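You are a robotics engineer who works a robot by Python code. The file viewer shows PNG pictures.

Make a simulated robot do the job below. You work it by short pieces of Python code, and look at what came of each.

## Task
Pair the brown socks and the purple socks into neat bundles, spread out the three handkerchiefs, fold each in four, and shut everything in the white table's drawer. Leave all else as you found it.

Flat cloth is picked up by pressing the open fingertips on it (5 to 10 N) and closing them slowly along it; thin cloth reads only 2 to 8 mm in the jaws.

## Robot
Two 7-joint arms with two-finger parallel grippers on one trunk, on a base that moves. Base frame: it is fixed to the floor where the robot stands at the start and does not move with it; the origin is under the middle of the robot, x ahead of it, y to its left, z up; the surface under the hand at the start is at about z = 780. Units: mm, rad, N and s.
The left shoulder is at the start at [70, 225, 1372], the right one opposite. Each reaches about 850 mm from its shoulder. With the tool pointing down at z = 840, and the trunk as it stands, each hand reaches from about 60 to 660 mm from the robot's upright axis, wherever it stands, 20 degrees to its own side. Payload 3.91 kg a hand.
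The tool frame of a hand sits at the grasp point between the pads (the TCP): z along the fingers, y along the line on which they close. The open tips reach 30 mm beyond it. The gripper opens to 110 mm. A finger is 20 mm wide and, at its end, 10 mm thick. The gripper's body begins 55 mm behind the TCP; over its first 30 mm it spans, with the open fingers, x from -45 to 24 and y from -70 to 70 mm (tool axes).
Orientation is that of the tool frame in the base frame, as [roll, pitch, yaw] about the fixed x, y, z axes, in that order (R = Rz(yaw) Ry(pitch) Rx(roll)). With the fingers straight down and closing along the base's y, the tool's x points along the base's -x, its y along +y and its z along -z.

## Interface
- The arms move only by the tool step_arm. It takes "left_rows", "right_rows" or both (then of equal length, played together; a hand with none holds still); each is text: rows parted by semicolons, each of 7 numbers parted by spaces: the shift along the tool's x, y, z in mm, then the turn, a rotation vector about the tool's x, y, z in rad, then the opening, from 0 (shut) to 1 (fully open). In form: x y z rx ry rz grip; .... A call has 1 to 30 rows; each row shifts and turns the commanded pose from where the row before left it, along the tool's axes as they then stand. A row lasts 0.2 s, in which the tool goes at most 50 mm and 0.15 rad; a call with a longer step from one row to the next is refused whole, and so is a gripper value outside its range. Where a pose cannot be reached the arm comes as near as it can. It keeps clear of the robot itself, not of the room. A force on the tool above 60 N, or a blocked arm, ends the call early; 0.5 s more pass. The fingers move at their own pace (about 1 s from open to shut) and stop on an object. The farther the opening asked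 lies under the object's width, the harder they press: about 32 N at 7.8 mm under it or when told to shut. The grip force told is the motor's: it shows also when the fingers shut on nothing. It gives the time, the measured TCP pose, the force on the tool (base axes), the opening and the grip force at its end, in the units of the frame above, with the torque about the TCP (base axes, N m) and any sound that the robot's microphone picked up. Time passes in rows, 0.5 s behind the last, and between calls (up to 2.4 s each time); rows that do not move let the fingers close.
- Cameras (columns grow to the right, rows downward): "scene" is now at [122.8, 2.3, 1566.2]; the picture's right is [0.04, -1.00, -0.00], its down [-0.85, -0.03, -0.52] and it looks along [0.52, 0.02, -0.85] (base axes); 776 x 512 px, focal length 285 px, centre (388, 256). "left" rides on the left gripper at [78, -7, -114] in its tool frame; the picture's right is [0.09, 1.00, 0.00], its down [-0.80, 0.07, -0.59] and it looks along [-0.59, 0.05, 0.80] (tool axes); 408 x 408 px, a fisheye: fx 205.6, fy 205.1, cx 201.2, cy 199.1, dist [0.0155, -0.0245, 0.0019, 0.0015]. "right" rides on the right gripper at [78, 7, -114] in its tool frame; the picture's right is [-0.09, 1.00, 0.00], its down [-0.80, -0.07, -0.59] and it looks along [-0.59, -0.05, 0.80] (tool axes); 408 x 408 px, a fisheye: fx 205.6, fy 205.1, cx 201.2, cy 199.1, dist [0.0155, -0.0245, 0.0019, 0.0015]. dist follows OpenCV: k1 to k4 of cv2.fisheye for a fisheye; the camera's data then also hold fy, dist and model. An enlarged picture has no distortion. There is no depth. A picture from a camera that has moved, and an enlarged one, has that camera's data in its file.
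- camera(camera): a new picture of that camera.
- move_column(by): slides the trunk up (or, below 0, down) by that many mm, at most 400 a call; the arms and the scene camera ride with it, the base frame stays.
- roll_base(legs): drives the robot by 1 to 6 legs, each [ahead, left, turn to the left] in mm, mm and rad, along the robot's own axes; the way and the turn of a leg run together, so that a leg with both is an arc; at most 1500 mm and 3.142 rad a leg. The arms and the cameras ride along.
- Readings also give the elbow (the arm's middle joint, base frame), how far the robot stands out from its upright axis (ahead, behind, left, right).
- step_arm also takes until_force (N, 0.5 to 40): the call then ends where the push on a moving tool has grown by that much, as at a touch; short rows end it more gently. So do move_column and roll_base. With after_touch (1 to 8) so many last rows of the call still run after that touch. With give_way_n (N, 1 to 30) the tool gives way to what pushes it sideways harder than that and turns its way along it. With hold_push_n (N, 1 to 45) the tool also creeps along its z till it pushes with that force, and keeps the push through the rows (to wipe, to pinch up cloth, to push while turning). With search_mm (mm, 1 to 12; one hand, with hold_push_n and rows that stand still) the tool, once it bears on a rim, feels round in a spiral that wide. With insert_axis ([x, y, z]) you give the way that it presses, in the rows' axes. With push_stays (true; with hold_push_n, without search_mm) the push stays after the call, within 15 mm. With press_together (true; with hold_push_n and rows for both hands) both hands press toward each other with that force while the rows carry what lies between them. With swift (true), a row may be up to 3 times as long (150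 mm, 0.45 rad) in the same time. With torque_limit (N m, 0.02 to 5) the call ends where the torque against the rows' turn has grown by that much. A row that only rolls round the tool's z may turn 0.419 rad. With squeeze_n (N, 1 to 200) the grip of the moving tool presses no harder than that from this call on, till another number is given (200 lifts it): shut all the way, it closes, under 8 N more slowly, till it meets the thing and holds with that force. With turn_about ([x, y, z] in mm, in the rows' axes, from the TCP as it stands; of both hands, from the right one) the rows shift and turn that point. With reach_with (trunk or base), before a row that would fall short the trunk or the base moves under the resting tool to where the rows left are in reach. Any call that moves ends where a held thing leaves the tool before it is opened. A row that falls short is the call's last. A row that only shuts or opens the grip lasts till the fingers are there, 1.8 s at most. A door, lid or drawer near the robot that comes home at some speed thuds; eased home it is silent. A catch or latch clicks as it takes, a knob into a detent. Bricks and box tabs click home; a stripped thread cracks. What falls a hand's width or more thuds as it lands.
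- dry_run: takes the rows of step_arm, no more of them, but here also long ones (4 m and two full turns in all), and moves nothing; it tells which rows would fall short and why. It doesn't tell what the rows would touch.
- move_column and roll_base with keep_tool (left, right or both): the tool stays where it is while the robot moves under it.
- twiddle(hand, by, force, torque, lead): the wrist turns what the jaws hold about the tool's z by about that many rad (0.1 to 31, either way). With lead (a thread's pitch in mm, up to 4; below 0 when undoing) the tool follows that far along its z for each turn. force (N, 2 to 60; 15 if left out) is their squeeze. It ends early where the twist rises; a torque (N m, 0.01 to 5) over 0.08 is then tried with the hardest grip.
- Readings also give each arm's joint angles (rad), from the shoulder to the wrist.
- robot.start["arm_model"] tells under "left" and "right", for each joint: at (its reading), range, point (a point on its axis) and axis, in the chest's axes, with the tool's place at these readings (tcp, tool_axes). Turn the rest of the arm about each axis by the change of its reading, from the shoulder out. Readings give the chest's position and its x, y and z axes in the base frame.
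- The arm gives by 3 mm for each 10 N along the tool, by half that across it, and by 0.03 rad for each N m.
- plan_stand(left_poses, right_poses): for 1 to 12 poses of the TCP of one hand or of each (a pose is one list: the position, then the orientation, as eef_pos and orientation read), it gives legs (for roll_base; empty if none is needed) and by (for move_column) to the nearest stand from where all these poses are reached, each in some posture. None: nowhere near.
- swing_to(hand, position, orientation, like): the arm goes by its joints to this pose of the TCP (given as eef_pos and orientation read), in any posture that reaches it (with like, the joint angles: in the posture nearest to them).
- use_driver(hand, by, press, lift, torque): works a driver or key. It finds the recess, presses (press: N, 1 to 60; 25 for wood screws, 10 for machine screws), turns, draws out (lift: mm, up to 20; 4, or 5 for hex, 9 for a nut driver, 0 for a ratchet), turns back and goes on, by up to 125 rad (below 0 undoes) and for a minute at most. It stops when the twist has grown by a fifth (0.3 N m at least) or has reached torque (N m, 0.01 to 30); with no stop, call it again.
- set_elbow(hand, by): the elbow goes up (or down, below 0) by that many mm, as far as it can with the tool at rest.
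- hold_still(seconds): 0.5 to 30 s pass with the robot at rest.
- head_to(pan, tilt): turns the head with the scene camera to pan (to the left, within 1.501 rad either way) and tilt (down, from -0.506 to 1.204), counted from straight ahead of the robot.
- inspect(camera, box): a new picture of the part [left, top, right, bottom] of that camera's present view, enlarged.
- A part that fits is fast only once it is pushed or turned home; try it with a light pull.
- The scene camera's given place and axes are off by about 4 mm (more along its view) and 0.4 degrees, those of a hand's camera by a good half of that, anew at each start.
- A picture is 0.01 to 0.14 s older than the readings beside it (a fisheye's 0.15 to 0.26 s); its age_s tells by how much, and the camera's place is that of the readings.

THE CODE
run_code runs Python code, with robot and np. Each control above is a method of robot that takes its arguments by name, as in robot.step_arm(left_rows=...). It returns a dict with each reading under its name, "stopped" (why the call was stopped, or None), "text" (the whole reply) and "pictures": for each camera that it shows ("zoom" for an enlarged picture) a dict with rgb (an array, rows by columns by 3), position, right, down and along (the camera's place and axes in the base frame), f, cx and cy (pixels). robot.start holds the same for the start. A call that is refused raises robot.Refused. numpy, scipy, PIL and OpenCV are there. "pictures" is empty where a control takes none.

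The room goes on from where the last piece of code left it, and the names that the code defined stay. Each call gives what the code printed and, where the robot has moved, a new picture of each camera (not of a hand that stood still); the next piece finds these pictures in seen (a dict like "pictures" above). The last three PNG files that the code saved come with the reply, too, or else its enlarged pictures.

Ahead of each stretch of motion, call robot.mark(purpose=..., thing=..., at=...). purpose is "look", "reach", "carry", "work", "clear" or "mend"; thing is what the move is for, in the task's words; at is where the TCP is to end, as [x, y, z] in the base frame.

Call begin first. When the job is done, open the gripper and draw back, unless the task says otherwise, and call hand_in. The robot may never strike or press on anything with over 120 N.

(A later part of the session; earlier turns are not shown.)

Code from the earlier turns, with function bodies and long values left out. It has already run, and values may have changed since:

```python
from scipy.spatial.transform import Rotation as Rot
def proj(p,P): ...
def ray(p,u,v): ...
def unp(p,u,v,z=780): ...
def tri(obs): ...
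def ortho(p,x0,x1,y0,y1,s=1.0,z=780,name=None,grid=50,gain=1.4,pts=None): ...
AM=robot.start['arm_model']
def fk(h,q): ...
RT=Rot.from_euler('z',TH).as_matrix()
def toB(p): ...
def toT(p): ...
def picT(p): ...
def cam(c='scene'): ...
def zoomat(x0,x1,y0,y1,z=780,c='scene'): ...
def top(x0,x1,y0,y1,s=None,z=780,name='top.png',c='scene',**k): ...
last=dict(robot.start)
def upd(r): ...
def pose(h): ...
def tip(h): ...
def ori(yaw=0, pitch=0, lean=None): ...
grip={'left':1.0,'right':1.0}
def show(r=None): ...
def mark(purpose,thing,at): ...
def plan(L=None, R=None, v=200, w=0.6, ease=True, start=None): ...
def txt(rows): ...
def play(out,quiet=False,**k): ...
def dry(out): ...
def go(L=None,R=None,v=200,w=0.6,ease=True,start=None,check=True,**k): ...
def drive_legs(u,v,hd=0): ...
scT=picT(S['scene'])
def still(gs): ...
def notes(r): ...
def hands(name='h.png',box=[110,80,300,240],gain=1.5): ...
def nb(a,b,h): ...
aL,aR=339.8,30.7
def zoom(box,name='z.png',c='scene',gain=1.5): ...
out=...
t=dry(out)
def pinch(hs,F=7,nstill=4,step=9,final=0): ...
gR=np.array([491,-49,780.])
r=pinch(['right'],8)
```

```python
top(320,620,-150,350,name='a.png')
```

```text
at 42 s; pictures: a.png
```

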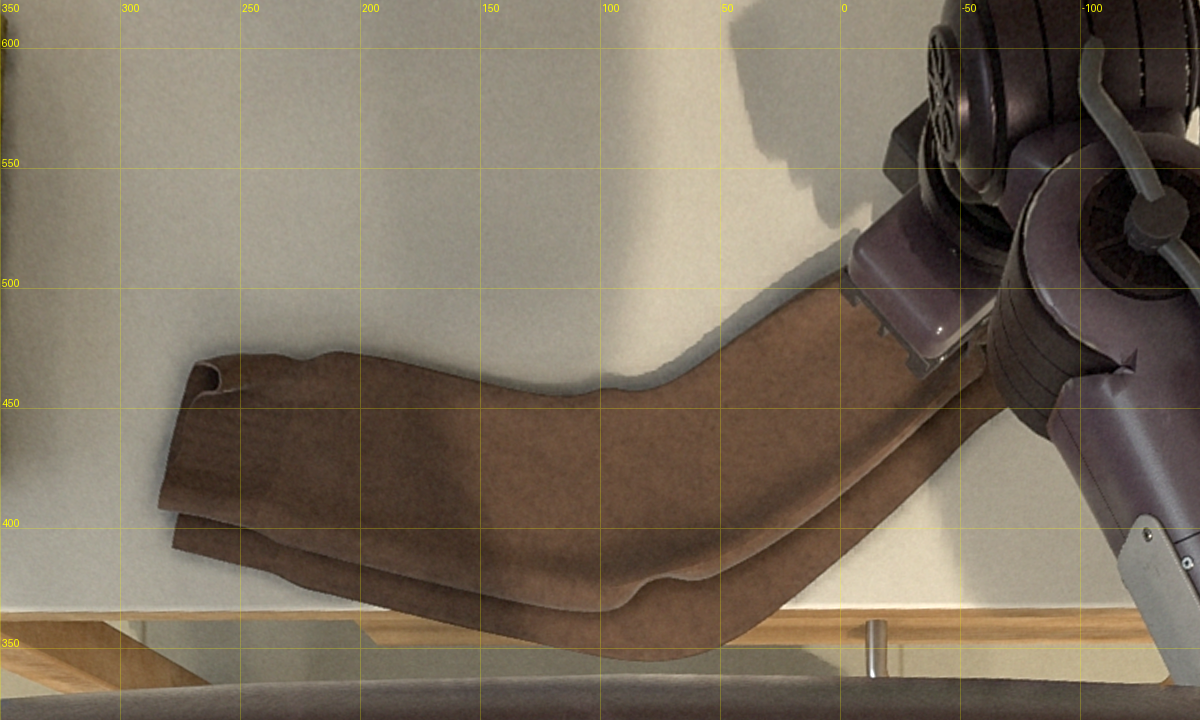

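```python
def foldpath(a,b,hpk,hend,ya,yb,z0=780):
    a=np.array([a[0],a[1],z0]);b=np.array([b[0],b[1],z0])
    prof=[(0.06,0.33),(0.25,0.8),(0.5,1.0),(0.75,0.82),(0.92,0.48)]
    W=[(a+(b-a)*f+[0,0,max(hpk*k,hend if f>.5 else 0)],ori(ya+(yb-ya)*f)) for f,k in prof]
    return W+[(b+[0,0,hend],ori(yb))]
tg=np.array([419,213,780.])
mark('work','brown socks',tg+[0,0,58])
out=plan(R=foldpath(tip('right'),tg,120,28,42,-15),v=110)
t=dry(out)
if 'short' not in t:
    r=play(out);show(r)
    top(320,620,-50,350,name='a.png');zoom([70,60,340,260],c='right')
```

```text
dry(18): every row is in reach
left tip [520.4 409.5 879.1] zax [   0.   -0. -100.] yaw -70 F [ 0.9 -1.   0. ] w 55.2 gf 0.0 elb [ 177.8  288.7 1072. ] q [-0.06, -0.03, 0.35, 1.77, -0.02, -1.7, -1.55]
right tip [419.1 212.4 806.1] zax [  -0.   -0. -100.] yaw -15 F [0.6 0.1 1.9] w 6.5 gf 15.1 elb [ 376.5  -71.5 1168. ] q [0.78, -0.23, -1.57, 0.98, -1.23, -0.73, 2.91]
base [107.   67.3] -0.001 chest z 1372.9 t 48.3
at 48 s; pictures: scene, right, a.png, z.png
```

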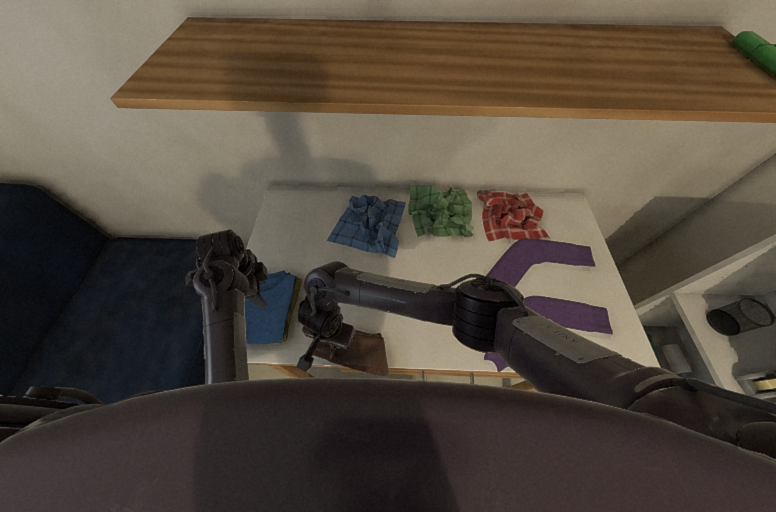

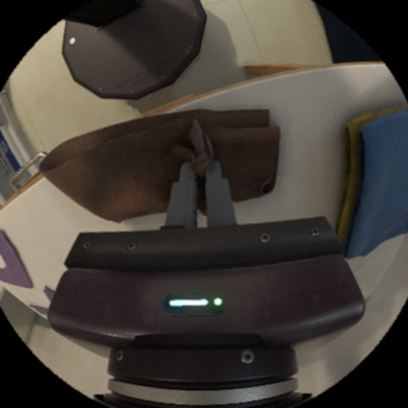

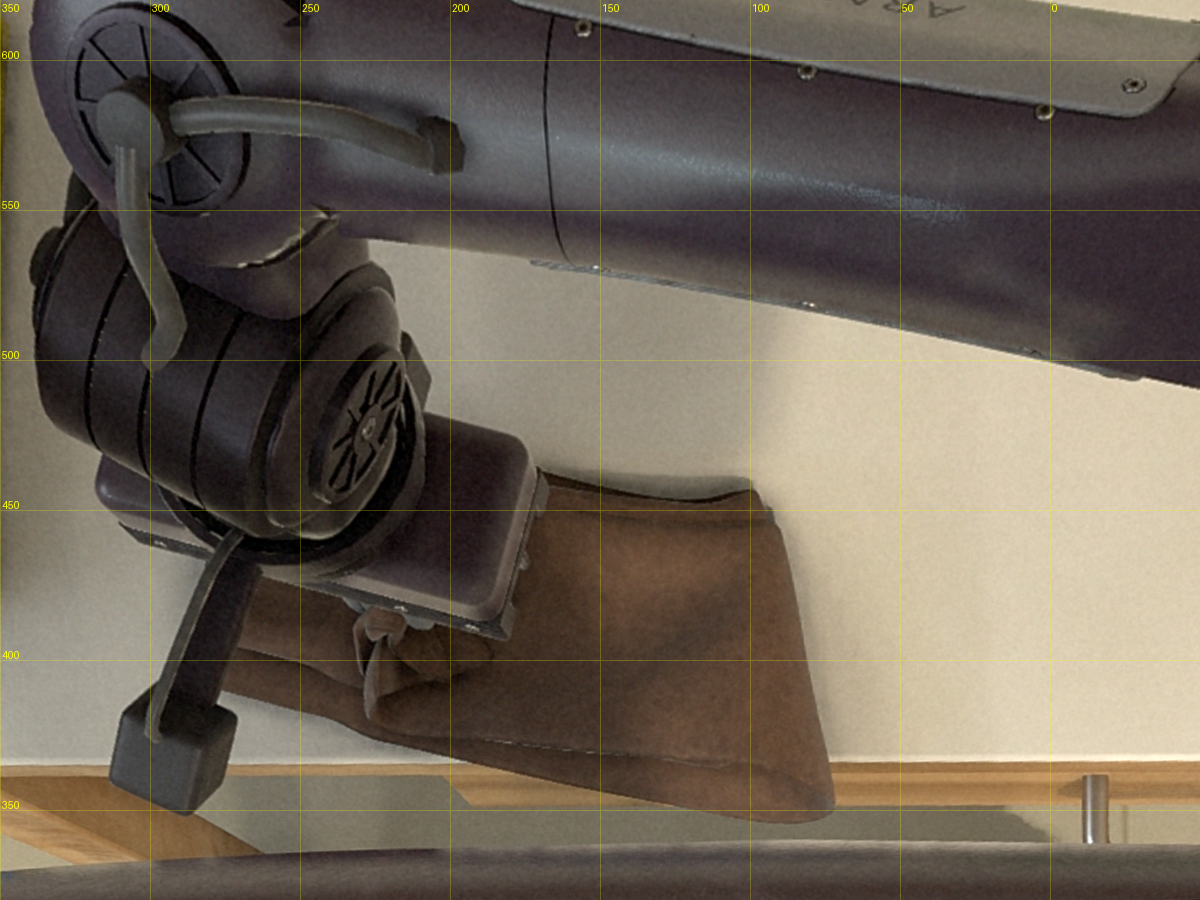

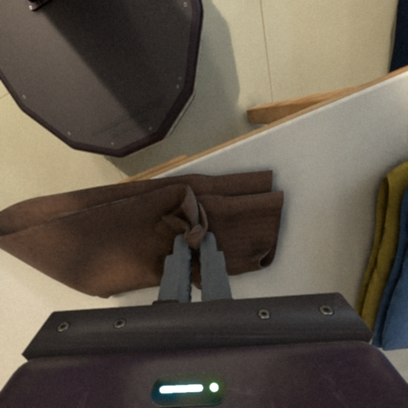

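```python
d=np.array([0.26,0.966,0]);p=tip('right');p[2]=780
mark('work','brown socks',p+d*85+[0,0,52])
out=plan(R=[(p+[0,0,23],None,0),(p+[0,0,22],None,68)],v=40)
o2=plan(R=[(p+[0,0,22],None,0),(p+d*45+[0,0,22],ori(-10)),(p+d*88+[0,0,20],ori(-5))],v=60)
t=dry(o2)
if 'short' not in t:
    r=play(out)
    zoom([70,60,340,260],c='right',name='z0.png')
    r=go(R=[(p+d*45+[0,0,22],ori(-10)),(p+d*88+[0,0,20],ori(-5))],v=60);show(r)
    top(320,620,-50,350,name='a.png');zoom([30,60,300,260],c='right')
```

```text
dry(9): right hand would fall short: row 2, 3, 4, 5, 6, 7, 8, 9 (row 2: the arm would meet the robot's body; short by 5.0 mm and 0.017 rad; no clear posture reaches the last pose from here; it does with the base 0.0 mm ahead and 100.0 to the left; it does with the tool turned by [0.524, 0.017, 0.0] rad about the base axes; with reach_with the robot looks for a place from which the rows are in reach)
at 48 s; pictures: scene
```

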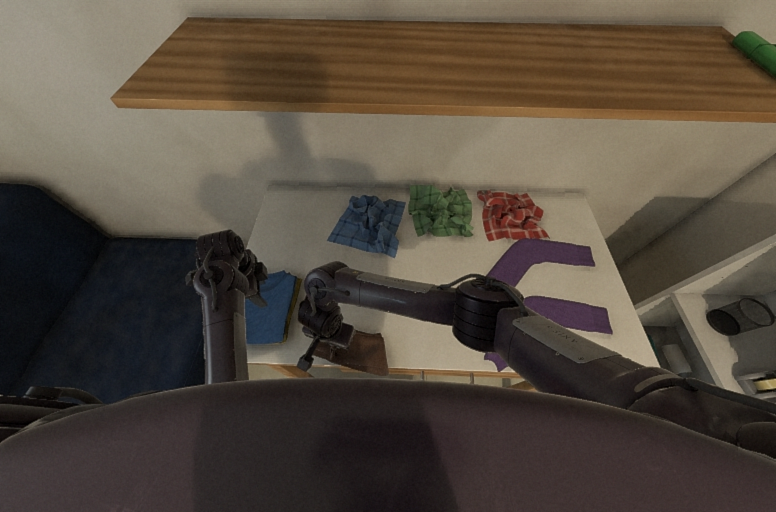

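```python
def byfinger(ft,R,w,side):  # tip centre such that one fingertip (side=+1: tool +y finger) is at ft
    return np.array(ft)-side*R[:,1]*(w/2+5)
A0=p-d*39
W=[]
for f in (0.33,0.66,1.0):
    Rr=ori(-15,lean=(27*f,75)); W.append((byfinger(A0+d*88*f+[0,0,22],Rr,68,-1),Rr,68))
o2=plan(R=[(p+[0,0,22],None,0)]+W,v=60)
t=dry(o2)
if 'short' not in t:
    r=go(R=[(p+[0,0,23],None,0),(p+[0,0,22],None,68)],v=40)
    zoom([70,60,340,260],c='right',name='z0.png')
    r=go(R=W,v=60);show(r)
    top(320,620,-50,350,name='a.png');zoom([30,60,300,260],c='right')
```

```text
dry(9): every row is in reach
left tip [520.4 409.9 879.1] zax [   0.   -0. -100.] yaw -70 F [ 0.9 -1.6  0.1] w 55.2 gf 0.0 elb [ 177.8  288.7 1072. ] q [-0.06, -0.03, 0.35, 1.77, -0.02, -1.7, -1.55]
right tip [440.7 292.5 819.3] zax [ 12.  43. -89.] yaw -15 F [-0.1  1.5  1. ] w 67.6 gf 0.1 elb [ 359.4 -128.  1137. ] q [0.66, -0.04, -1.54, 1.22, -0.63, -0.66, 2.49]
base [107.   67.3] -0.001 chest z 1372.4 t 52.5
at 53 s; pictures: scene, right, z0.png, a.png, z.png
```

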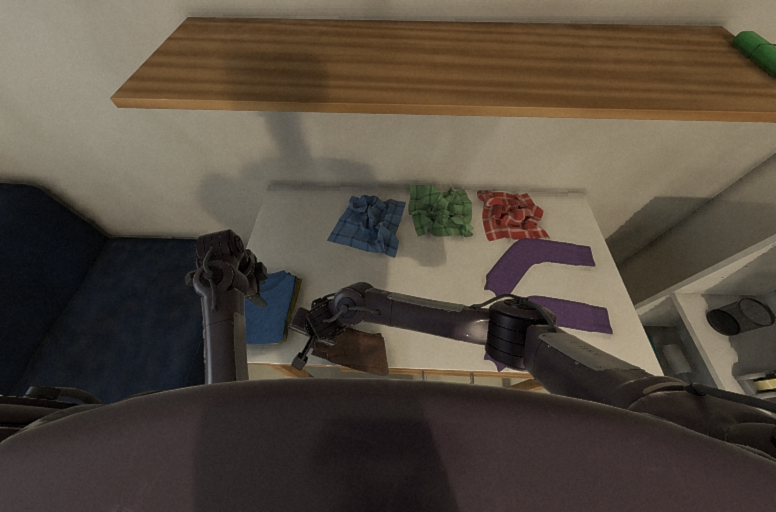

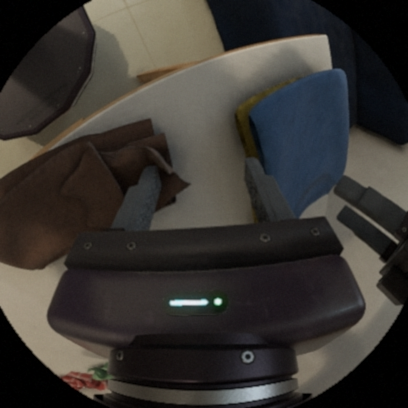

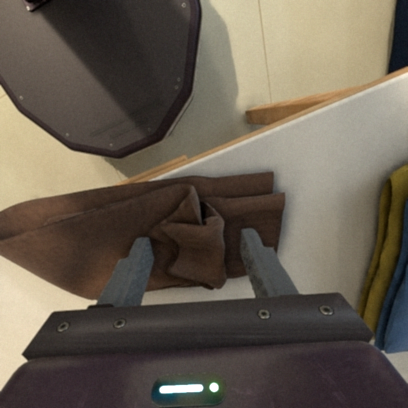

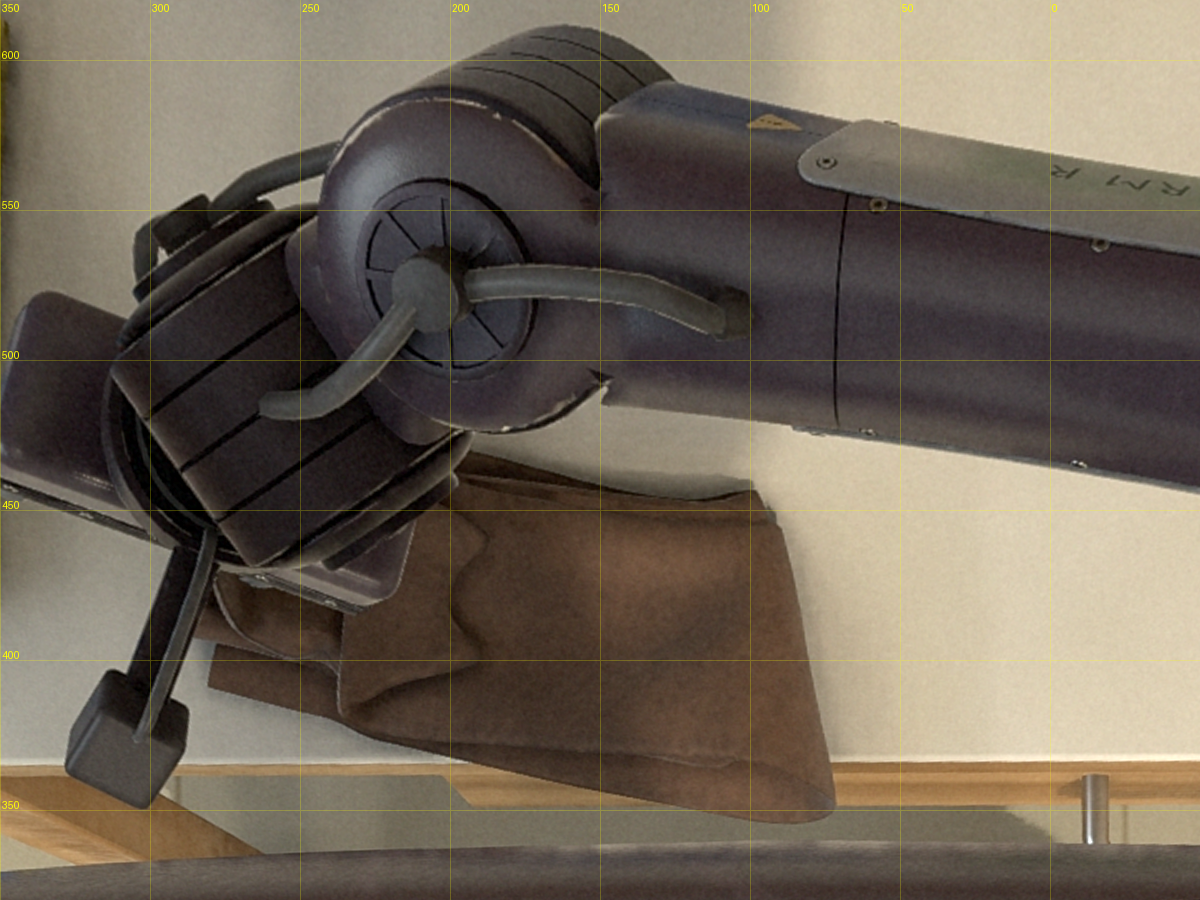

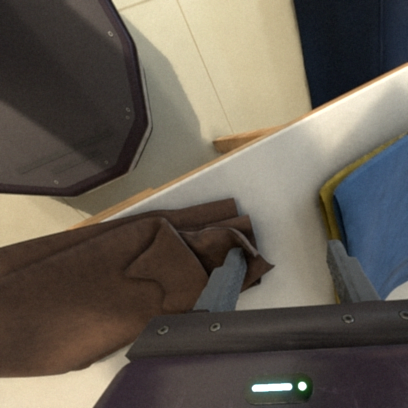

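```python
gL=np.array([410,100,780.])
mark('reach','brown socks',gL+[0,0,60])
out=plan(R=[([445,290,860],ori(-15,lean=(22,75))),([455,120,890],ori(0,lean=(8,75))),([480,-80,880],ori(15)),([500,-170,870],ori(20),42)],
         L=[([520,410,880],),([500,380,880],ori(-55)),([440,220,865],ori(-15),45),(gL+[0,0,32],ori(13.5),45)],v=[120,220,220,150],w=0.7)
t=dry(out)
if 'short' not in t:
    r=play(out);show(r)
    top(320,620,-50,350,name='a.png');zoom([70,60,340,260],c='left')
```

```text
dry(18): every row is in reach
left tip [410.4  98.7 811.5] zax [  -0.    1. -100.] yaw 14 F [ 0.3 -0.1  0.7] w 46.2 gf 0.2 elb [ 137.6  308.1 1075. ] q [-0.17, 0.11, -0.8, 1.71, 0.75, -1.49, 0.29]
right tip [ 499.1 -170.5  868.6] zax [  -0.    1. -100.] yaw 20 F [ 0.5  0.2 -0.5] w 41.9 gf 0.1 elb [ 340.6 -388.5 1269. ] q [1.01, 0.93, -1.57, 1.76, -1.17, -0.4, 1.97]
base [107.   67.3] -0.001 chest z 1372.5 t 57.2
at 57 s; pictures: scene, right, left, a.png, z.png
```

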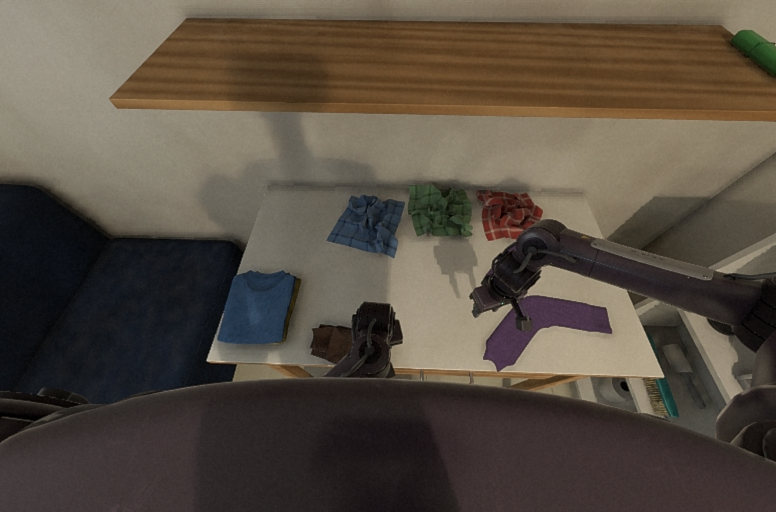

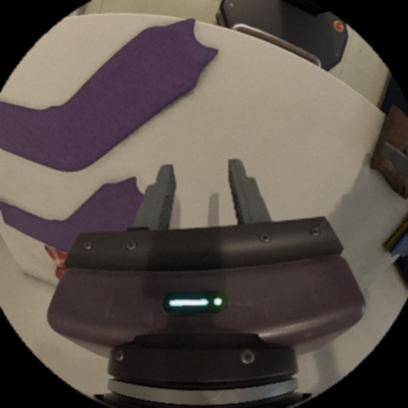

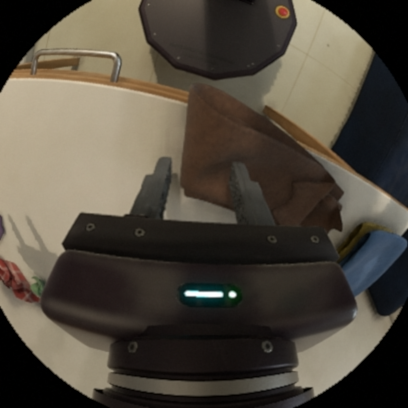

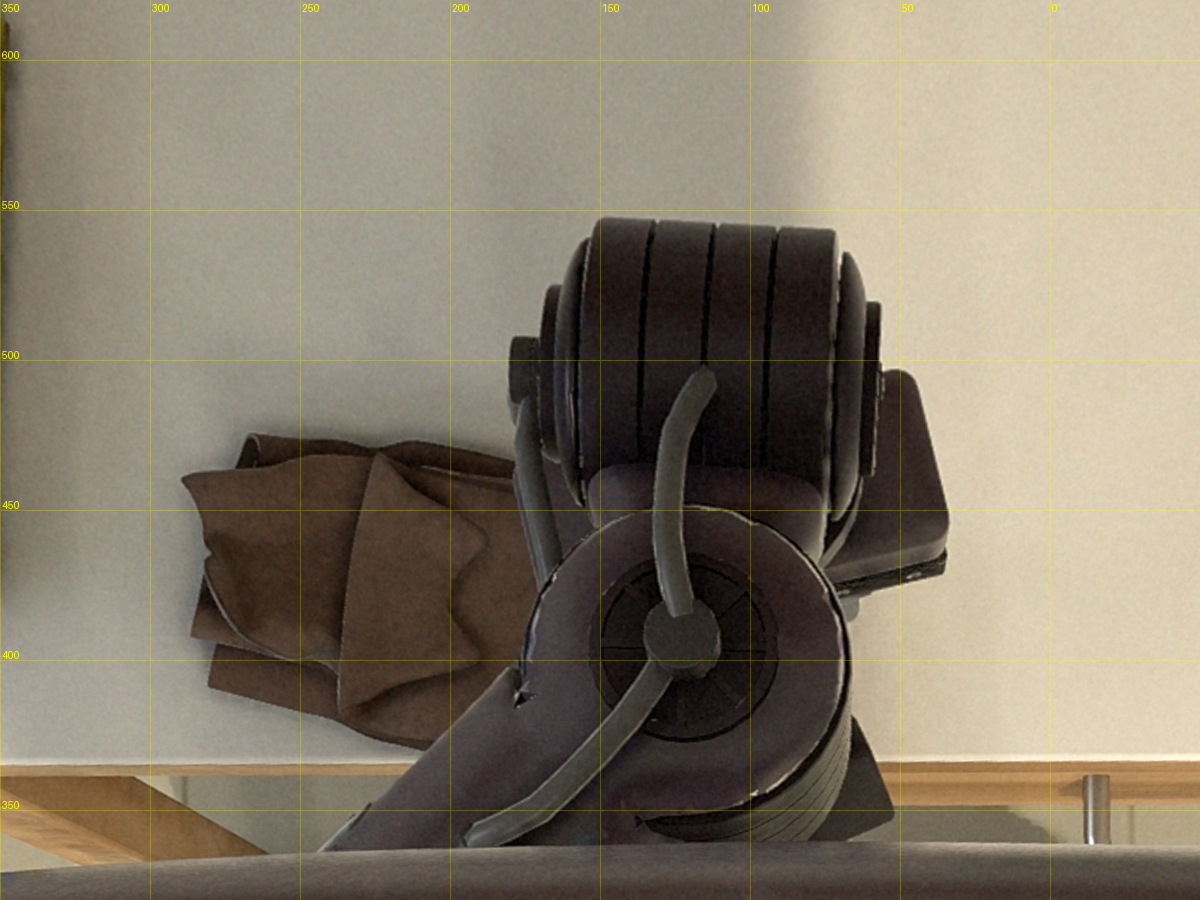

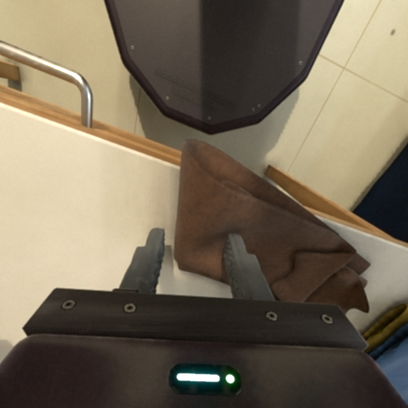

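```python
r=go(L=[(gL+[0,0,13],None,45)],v=60)
r=pinch(['left'],8,nstill=5,step=12);show(r)
top(320,620,-50,350,name='a.png');zoom([70,60,340,260],c='left')
```

```text
left tip [410.  100.4 787.4] zax [   0.    0. -100.] yaw 14 F [-1.1  2.   9.8] w 7.8 gf 18.8 elb [ 126.7  291.2 1076. ] q [-0.21, 0.05, -0.72, 1.64, 0.7, -1.4, 0.26]
right tip [ 498.9 -170.2  869. ] zax [   0.    0. -100.] yaw 20 F [ 0.6  0.1 -0.7] w 41.9 gf 0.1 elb [ 340.6 -388.5 1269. ] q [1.01, 0.93, -1.57, 1.76, -1.17, -0.4, 1.97]
base [107.   67.3] -0.001 chest z 1372.5 t 62.0
at 62 s; pictures: scene, left, a.png, z.png
```

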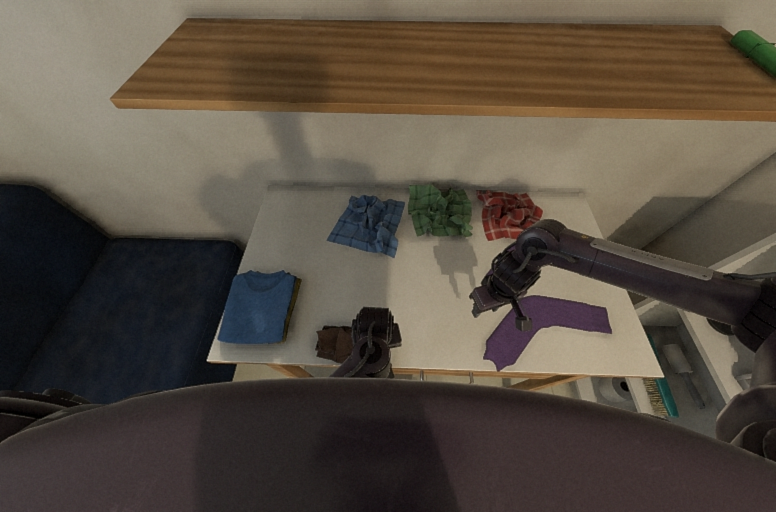

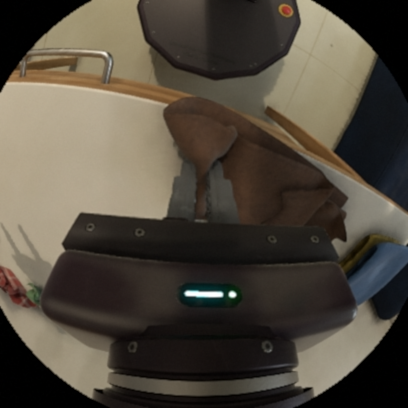

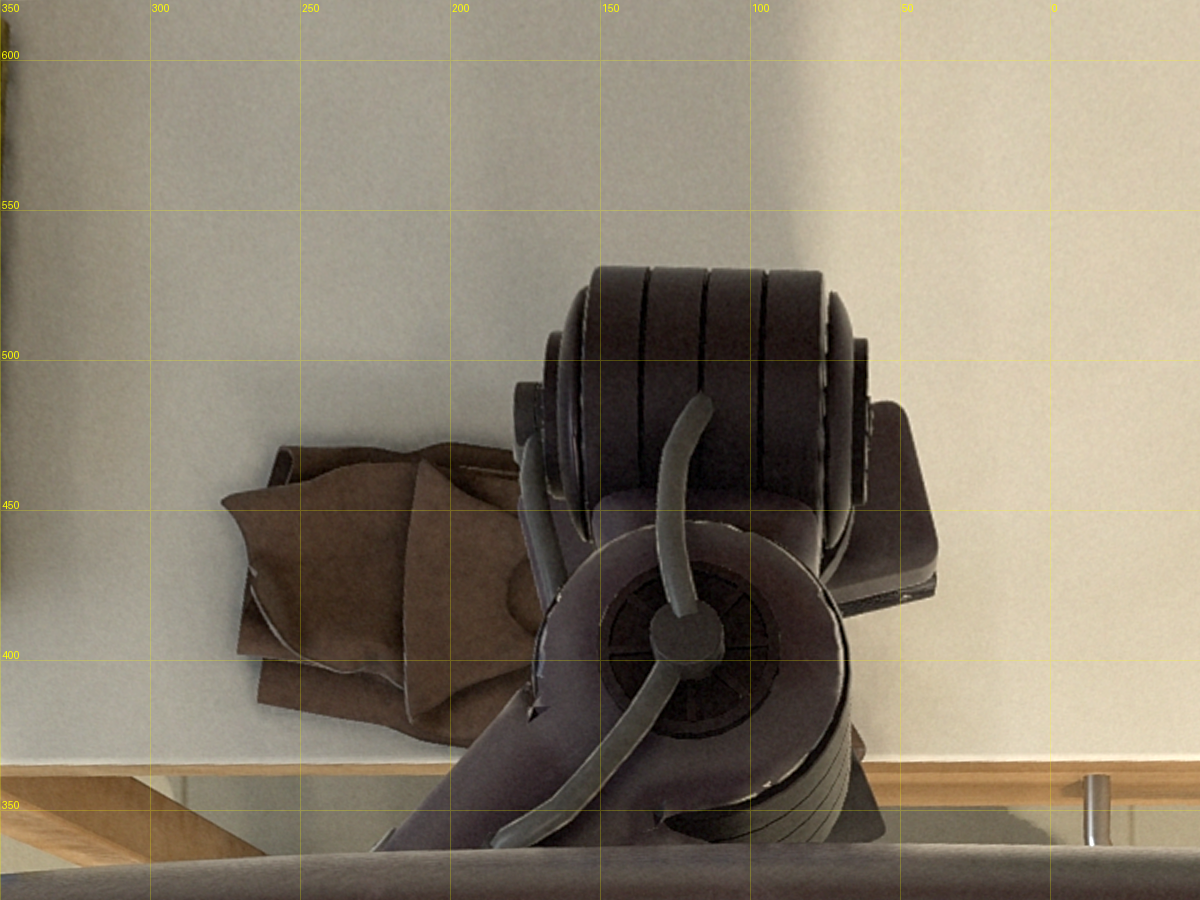

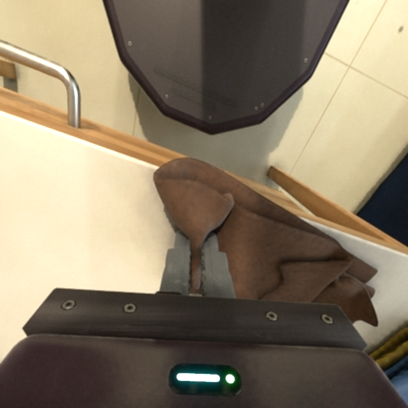

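```python
tg=np.array([420,212,780.])
mark('work','brown socks',tg+[0,0,62])
out=plan(L=foldpath(tip('left'),tg,68,34,13.5,-35),v=70)
t=dry(out)
if 'short' not in t:
    r=play(out);show(r)
    top(320,620,0,350,name='a.png');zoom([70,60,340,260],c='left')
```

```text
dry(13): every row is in reach
left tip [419.7 211.6 811.5] zax [  -0.   -0. -100.] yaw -35 F [ 0.5 -2.6 -0.4] w 7.4 gf 16.9 elb [  79.1  316.4 1089. ] q [-0.39, 0.11, -0.33, 1.87, 0.24, -1.46, -0.51]
right tip [ 499.  -170.   869.2] zax [   0.    0. -100.] yaw 20 F [ 1.7  0.  -0.6] w 41.9 gf 0.0 elb [ 340.6 -388.5 1269. ] q [1.01, 0.93, -1.57, 1.76, -1.17, -0.4, 1.97]
base [107.   67.3] -0.001 chest z 1372.5 t 65.0
at 65 s; pictures: scene, left, a.png, z.png
```

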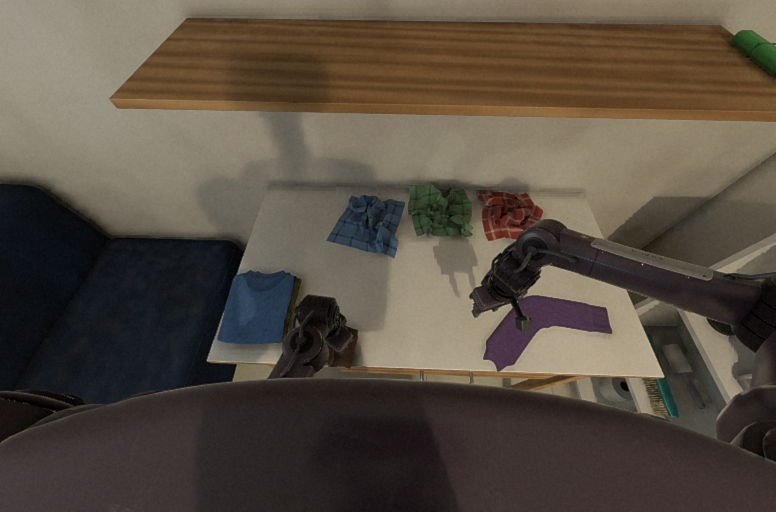

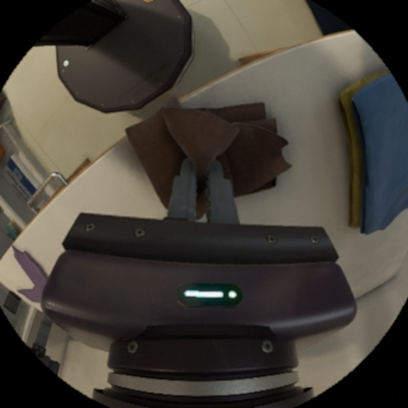

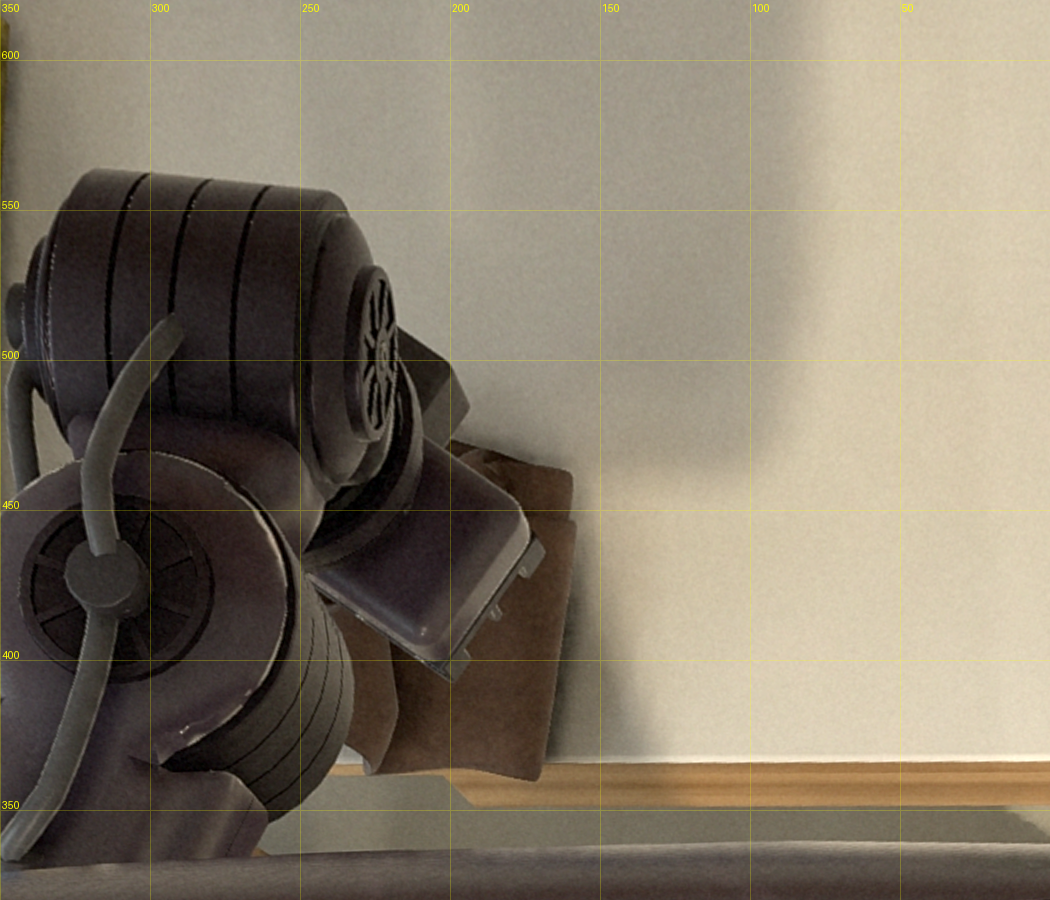

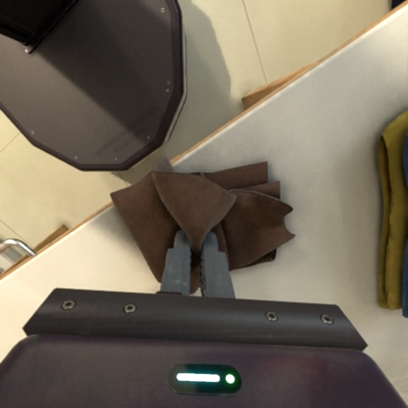

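```python
tg=np.array([424,219,780.])
r=go(L=[(tg+[0,0,31],ori(-38),0),(tg+[0,0,31],None,64)],v=40);show(r)
p=cam('left');ortho(p,330,500,130,320,4,z=800,name='a.png',grid=20,gain=1.8);zoom([90,60,320,240],c='left',gain=1.8)
```

```text
left tip [424.1 219.  810.9] zax [  -0.    0. -100.] yaw -38 F [ 0.1 -1.5  0.2] w 64.2 gf 0.1 elb [  80.   315.3 1089. ] q [-0.39, 0.1, -0.29, 1.87, 0.2, -1.47, -0.56]
right tip [ 499.2 -169.9  869.2] zax [   0.    0. -100.] yaw 20 F [ 1.8  0.  -0.5] w 41.9 gf 0.1 elb [ 340.6 -388.5 1269. ] q [1.01, 0.93, -1.57, 1.76, -1.17, -0.4, 1.97]
base [107.   67.3] -0.001 chest z 1372.5 t 66.7
at 67 s; pictures: scene, left, a.png, z.png
```

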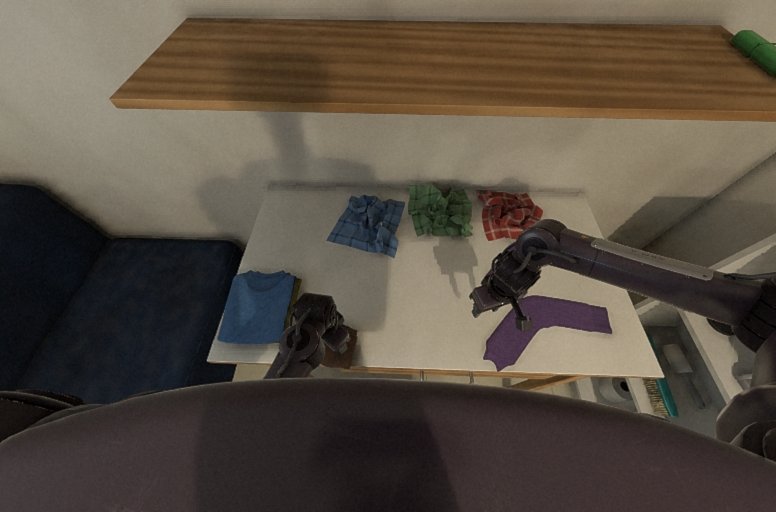

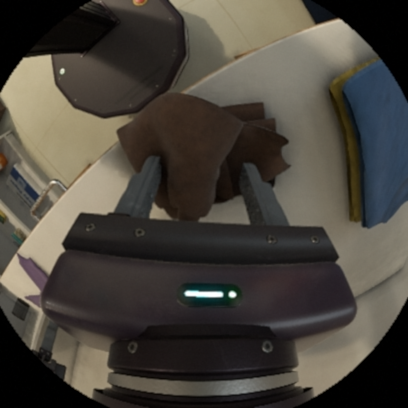

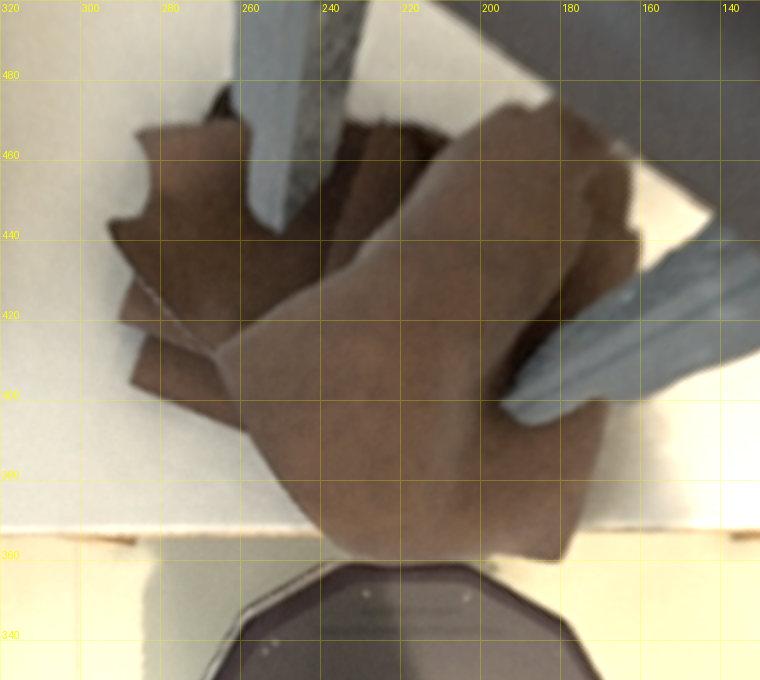

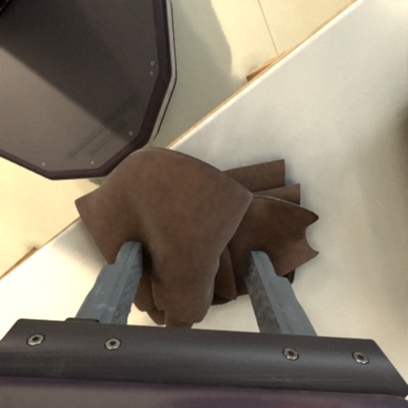

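```python
d=np.array([0.42,0.907,0])
mark('work','brown socks',tg+d*62+[0,0,60])
r=go(L=[(tg+d*30+[0,0,32],),(tg+d*62+[0,0,28],)],v=50);show(r)
zoom([60,60,290,240],c='left',gain=1.8,name='z0.png')
mark('clear','brown socks',[540,200,920])
r=go(L=[(tg+d*75+[0,0,60],),([510,260,885],ori(-25),42),([560,150,890],ori(-15),42)],v=150);show(r)
top(320,620,50,400,name='a.png',z=795)
```

```text
left tip [450.6 275.7 808.2] zax [  -0.   -0. -100.] yaw -38 F [-0.6 -1.6  0.1] w 64.2 gf 0.1 elb [  92.7  292.8 1084. ] q [-0.35, 0.01, -0.07, 1.82, 0.1, -1.47, -0.7]
right tip [ 499.2 -169.8  869.2] zax [   0.    0. -100.] yaw 20 F [ 1.8  0.1 -0.7] w 41.9 gf 0.0 elb [ 340.6 -388.5 1269. ] q [1.01, 0.93, -1.57, 1.76, -1.17, -0.4, 1.97]
base [107.   67.3] -0.001 chest z 1372.5 t 69.1
Traceback (most recent call last):
  File "code27", line 7, in <module>
    r=go(L=[(tg+d*75+[0,0,60],),([510,260,885],ori(-25),42),([560,150,890],ori(-15),42)],v=150);show(r)
  File "code6", line 103, in go
    if 'would fall short' in t: raise RuntimeError(t)
                                ^^^^^^^^^^^^^^^^^^^^^
RuntimeError: left hand would fall short: row 7, 8, 9 (row 7: the arm would meet the robot's body; short by 27.0 mm and 0.035 rad; another posture of the arm reaches the last pose; with reach_with the robot looks for a place from which the rows are in reach)
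at 69 s; pictures: scene, left, z0.png
```

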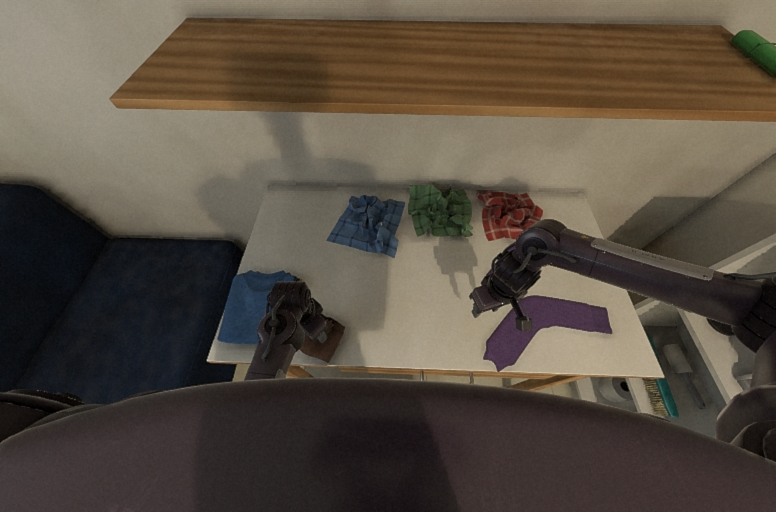

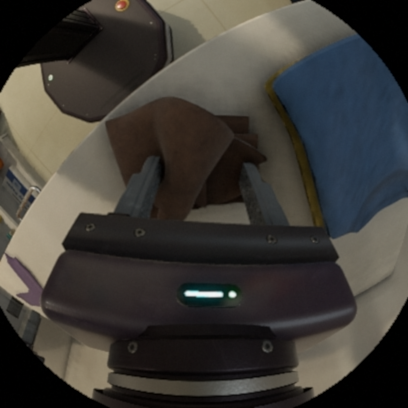

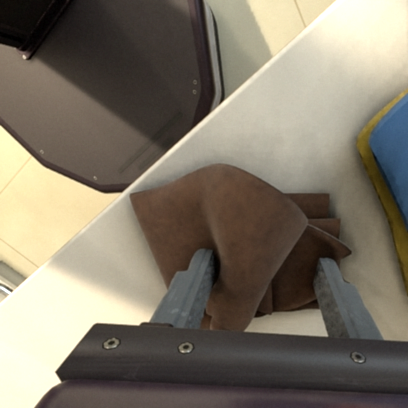

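```python
p=tip('left');p[2]=780
d=np.array([0.55,0.835,0])
mark('work','brown socks',p+d*45+[0,0,70])
r=go(L=[(p+d*3+[0,0,46],),(p+d*22+[0,0,48],),(p+d*45+[0,0,40],)],v=50);show(r)
zoom([60,60,290,240],c='left',gain=1.8,name='z0.png')
```

```text
left tip [475.6 313.4 820.1] zax [  -0.   -0. -100.] yaw -38 F [ 0.2 -2.5  0.8] w 64.2 gf 0.1 elb [ 116.   285.3 1078. ] q [-0.27, -0.02, 0.07, 1.79, 0.06, -1.52, -0.79]
right tip [ 499.2 -169.7  869.2] zax [   0.    0. -100.] yaw 20 F [ 1.7  0.  -0.7] w 41.9 gf 0.1 elb [ 339.6 -388.4 1269. ] q [1.01, 0.93, -1.57, 1.76, -1.17, -0.4, 1.97]
base [107.   67.3] -0.001 chest z 1372.5 t 71.2
at 71 s; pictures: scene, left, z0.png
```

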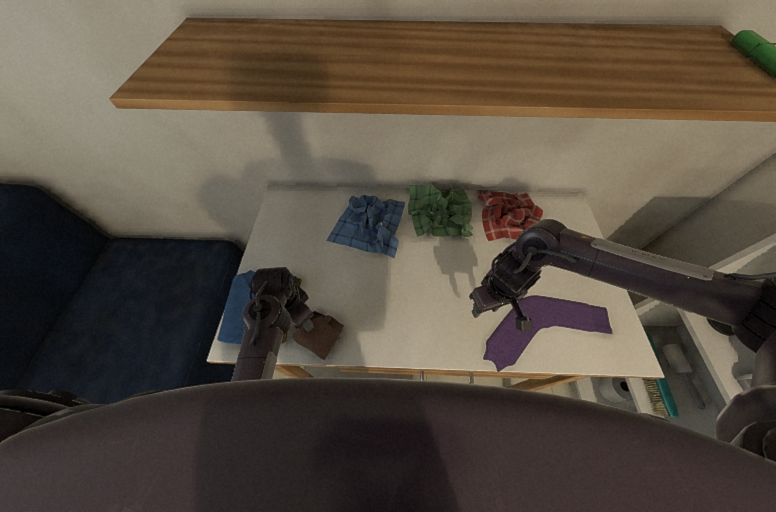

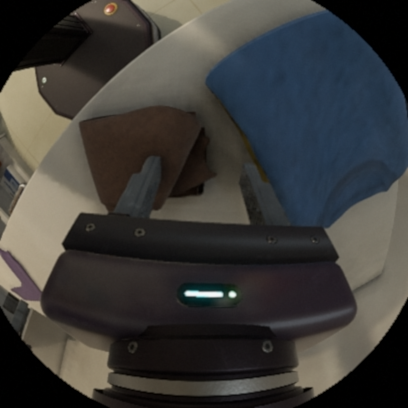

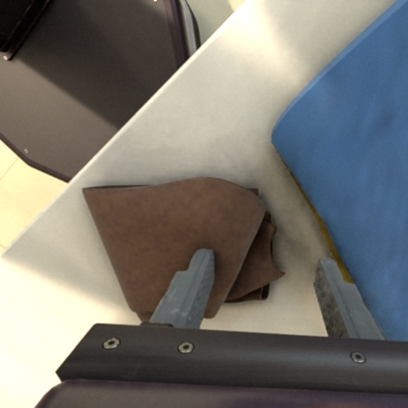

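```python
mark('reach','far purple sock',[560,-215,900])
r=go(L=[([495,300,850],ori(-45)),([530,190,865],ori(-68),30)],v=150);
r=upd(robot.set_elbow(hand='right',by=-190));notes(r);show(r)
r=upd(robot.roll_base(legs=drive_legs(140,-290)));notes(r);show(r)
top(340,850,-640,-140,name='a.png')
```

```text
> right hand out of reach, approached as far as the arm can: row 1
left tip [528.9 188.9 864.9] zax [  -0.    1. -100.] yaw -68 F [ 0.6  1.1 -0.6] w 30.1 gf 0.0 elb [ 179.7  288.5 1071. ] q [-0.05, 0.01, -0.26, 1.72, -0.09, -1.67, -0.84]
right tip [ 498.7 -170.   869. ] zax [  -0.    1. -100.] yaw 20 F [ 2.1 -0.2  0.8] w 41.9 gf 0.1 elb [ 288.3 -369.8 1189. ] q [0.49, 0.82, -0.86, 1.71, -1.45, -0.66, 1.8]
base [107.   67.3] -0.001 chest z 1371.8 t 74.7
left tip [ 561.8 -158.3  865. ] zax [   0.    1. -100.] yaw -68 F [1.  0.9 0. ] w 30.1 gf 0.1 elb [ 211.7  -60.9 1071. ] q [-0.05, 0.01, -0.26, 1.72, -0.09, -1.67, -0.84]
right tip [ 533.9 -517.2  868.8] zax [  -0.    1. -100.] yaw 20 F [0.8 0.7 0.5] w 41.9 gf 0.1 elb [ 324.4 -717.6 1189. ] q [0.5, 0.83, -0.86, 1.71, -1.44, -0.66, 1.8]
base [ 138.8 -285.3] 0.004 chest z 1371.8 t 77.7
at 78 s; pictures: scene, right, left, a.png
```

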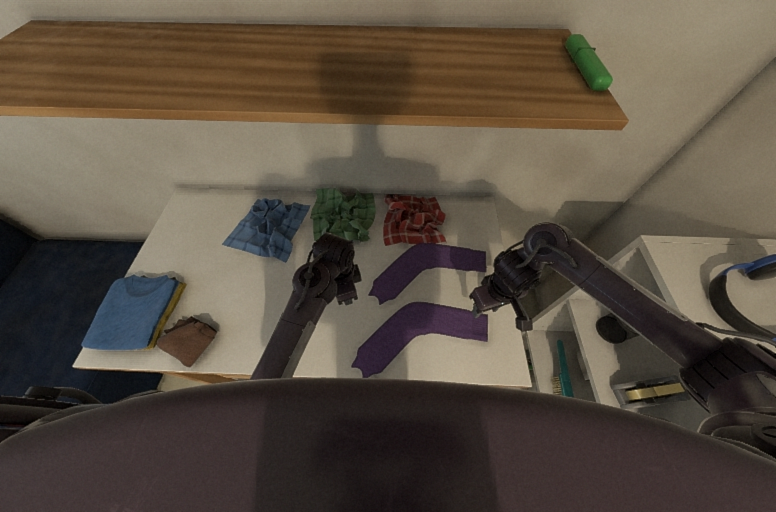

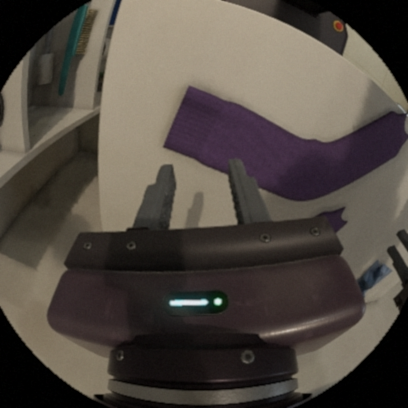

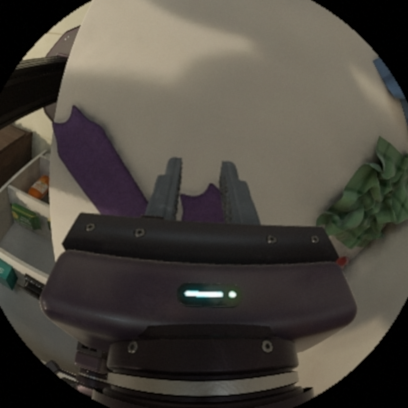

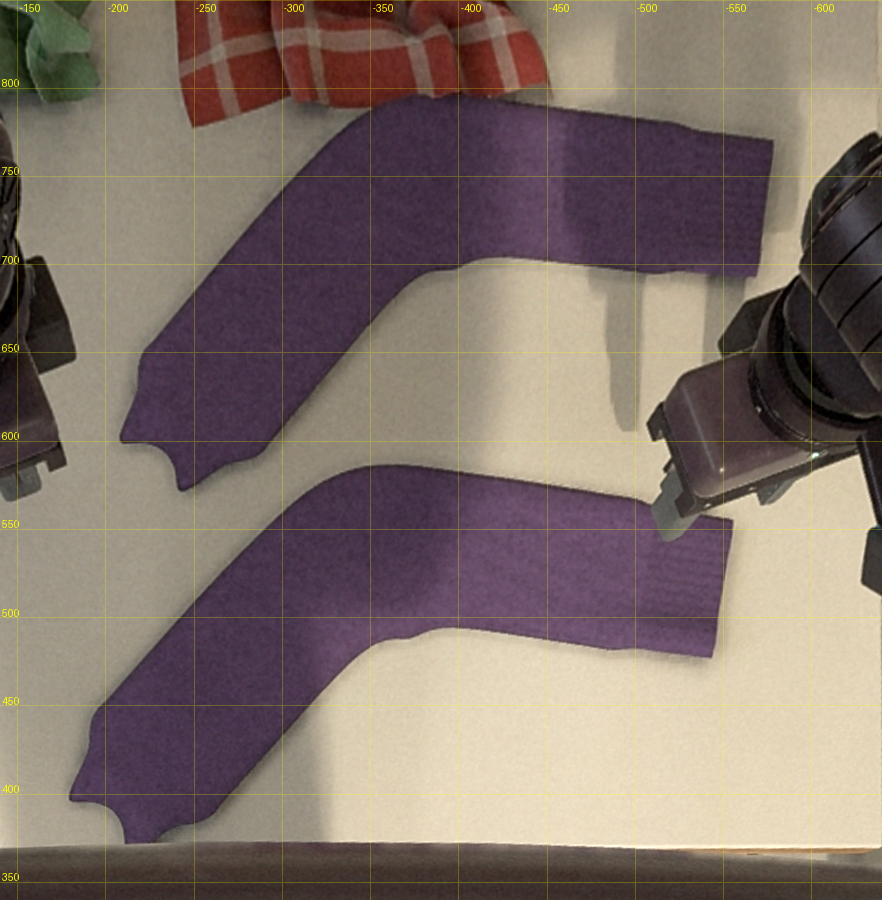

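```python
sc2=cam()
print('corner',tri([(scT,687,169),(sc2,641,236)]))
print('shelf corner',tri([(scT,692,60),(sc2,628,120)]),tri([(scT,686,69),(sc2,622,129)]))
print('headphones',unp(sc2,712,300,1080),unp(sc2,776,262,1080))
print('top front edge',unp(sc2,720,335,1062))
from scipy.optimize import least_squares
def chest():
    return np.array(last['chest position']),np.array(last['chest axes']).T
def ik(h,tp,R,q0,wq=1.0):
    c,C=chest();P=C.T@(toB(np.array(tp)-30*R[:,2])-c);Rc=C.T@RT@R
    lo,hi=np.array(AM[h]['range']).T
    def f(q):
        p,Q,_=fk(h,q);return np.r_[p-P,300*Rot.from_matrix(Q.T@Rc).as_rotvec(),wq*(q-q0)]
    s=least_squares(f,np.clip(q0,lo+1e-3,hi-1e-3),bounds=(lo,hi))
    return s.x,np.abs(s.fun[:6]).max()
def joints(h,q):
    c,C=chest();return np.array([toT(c+C@p) for p in fk(h,q)[2]])
print(joints('right',last['right_joint angles']))
gR=np.array([722,-554,780.])
q,e=ik('right',gR+[0,0,30],ori(110),np.array([0.4,0,-0.1,1,-0.3,-1.4,-0.9]));print(np.round(q,2).tolist(),e,joints('right',q))
q0=np.array(last['right_joint angles'])
for f in np.linspace(0,1,6): print(joints('right',q0+(q-q0)*f)[3], toT(chest()[0]+chest()[1]@fk('right',q0+(q-q0)*f)[0]))
```

```text
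corner (array([ 649.6, -825.7, 1049. ]), [array([-0.6, -0.6]), array([0.6, 0.8])])
shelf corner (array([ 702.4, -649.1, 1287. ]), [array([-0.1, -0.5]), array([0.1, 0.6])]) (array([ 700.2, -649.2, 1272. ]), [array([-0.1, -0.7]), array([0.2, 0.8])])
headphones [ 488.9 -862.6 1080. ] [  576.1 -1031.4  1080. ]
top front edge [ 430.1 -862.2 1062. ]
[[ 210.4 -440.3 1371.7]
 [ 210.7 -510.3 1371.6]
 [ 240.1 -576.2 1317.9]
 [ 325.2 -719.7 1188.9]
 [ 556.7 -557.3 1148.9]
 [ 531.2 -518.8 1089.9]
 [ 531.4 -518.6 1034.9]]
[0.58, 0.18, -0.04, 0.76, -0.63, -1.29, -1.37] 0.0028888057444191872 [[ 210.4 -440.3 1371.7]
 [ 210.7 -510.3 1371.6]
 [ 259.3 -525.6 1297.4]
 [ 389.3 -560.7 1135.2]
 [ 660.6 -591.5 1051.1]
 [ 722.  -554.  1030. ]
 [ 722.  -554.   975. ]]
[ 325.2 -719.7 1188.9] [ 531.7 -518.3  899.9]
[ 341.8 -691.8 1171.1] [ 634.6 -516.8  912.9]
[ 356.8 -661.5 1156.8] [ 708.7 -534.6  922.9]
[ 369.9 -629.3 1146.1] [ 747.8 -558.6  915.4]
[ 380.8 -595.5 1138.9] [ 751.2 -570.6  885.5]
[ 389.3 -560.7 1135.2] [ 722. -554.  840.]
at 78 s; pictures: none, as the robot has not moved
```

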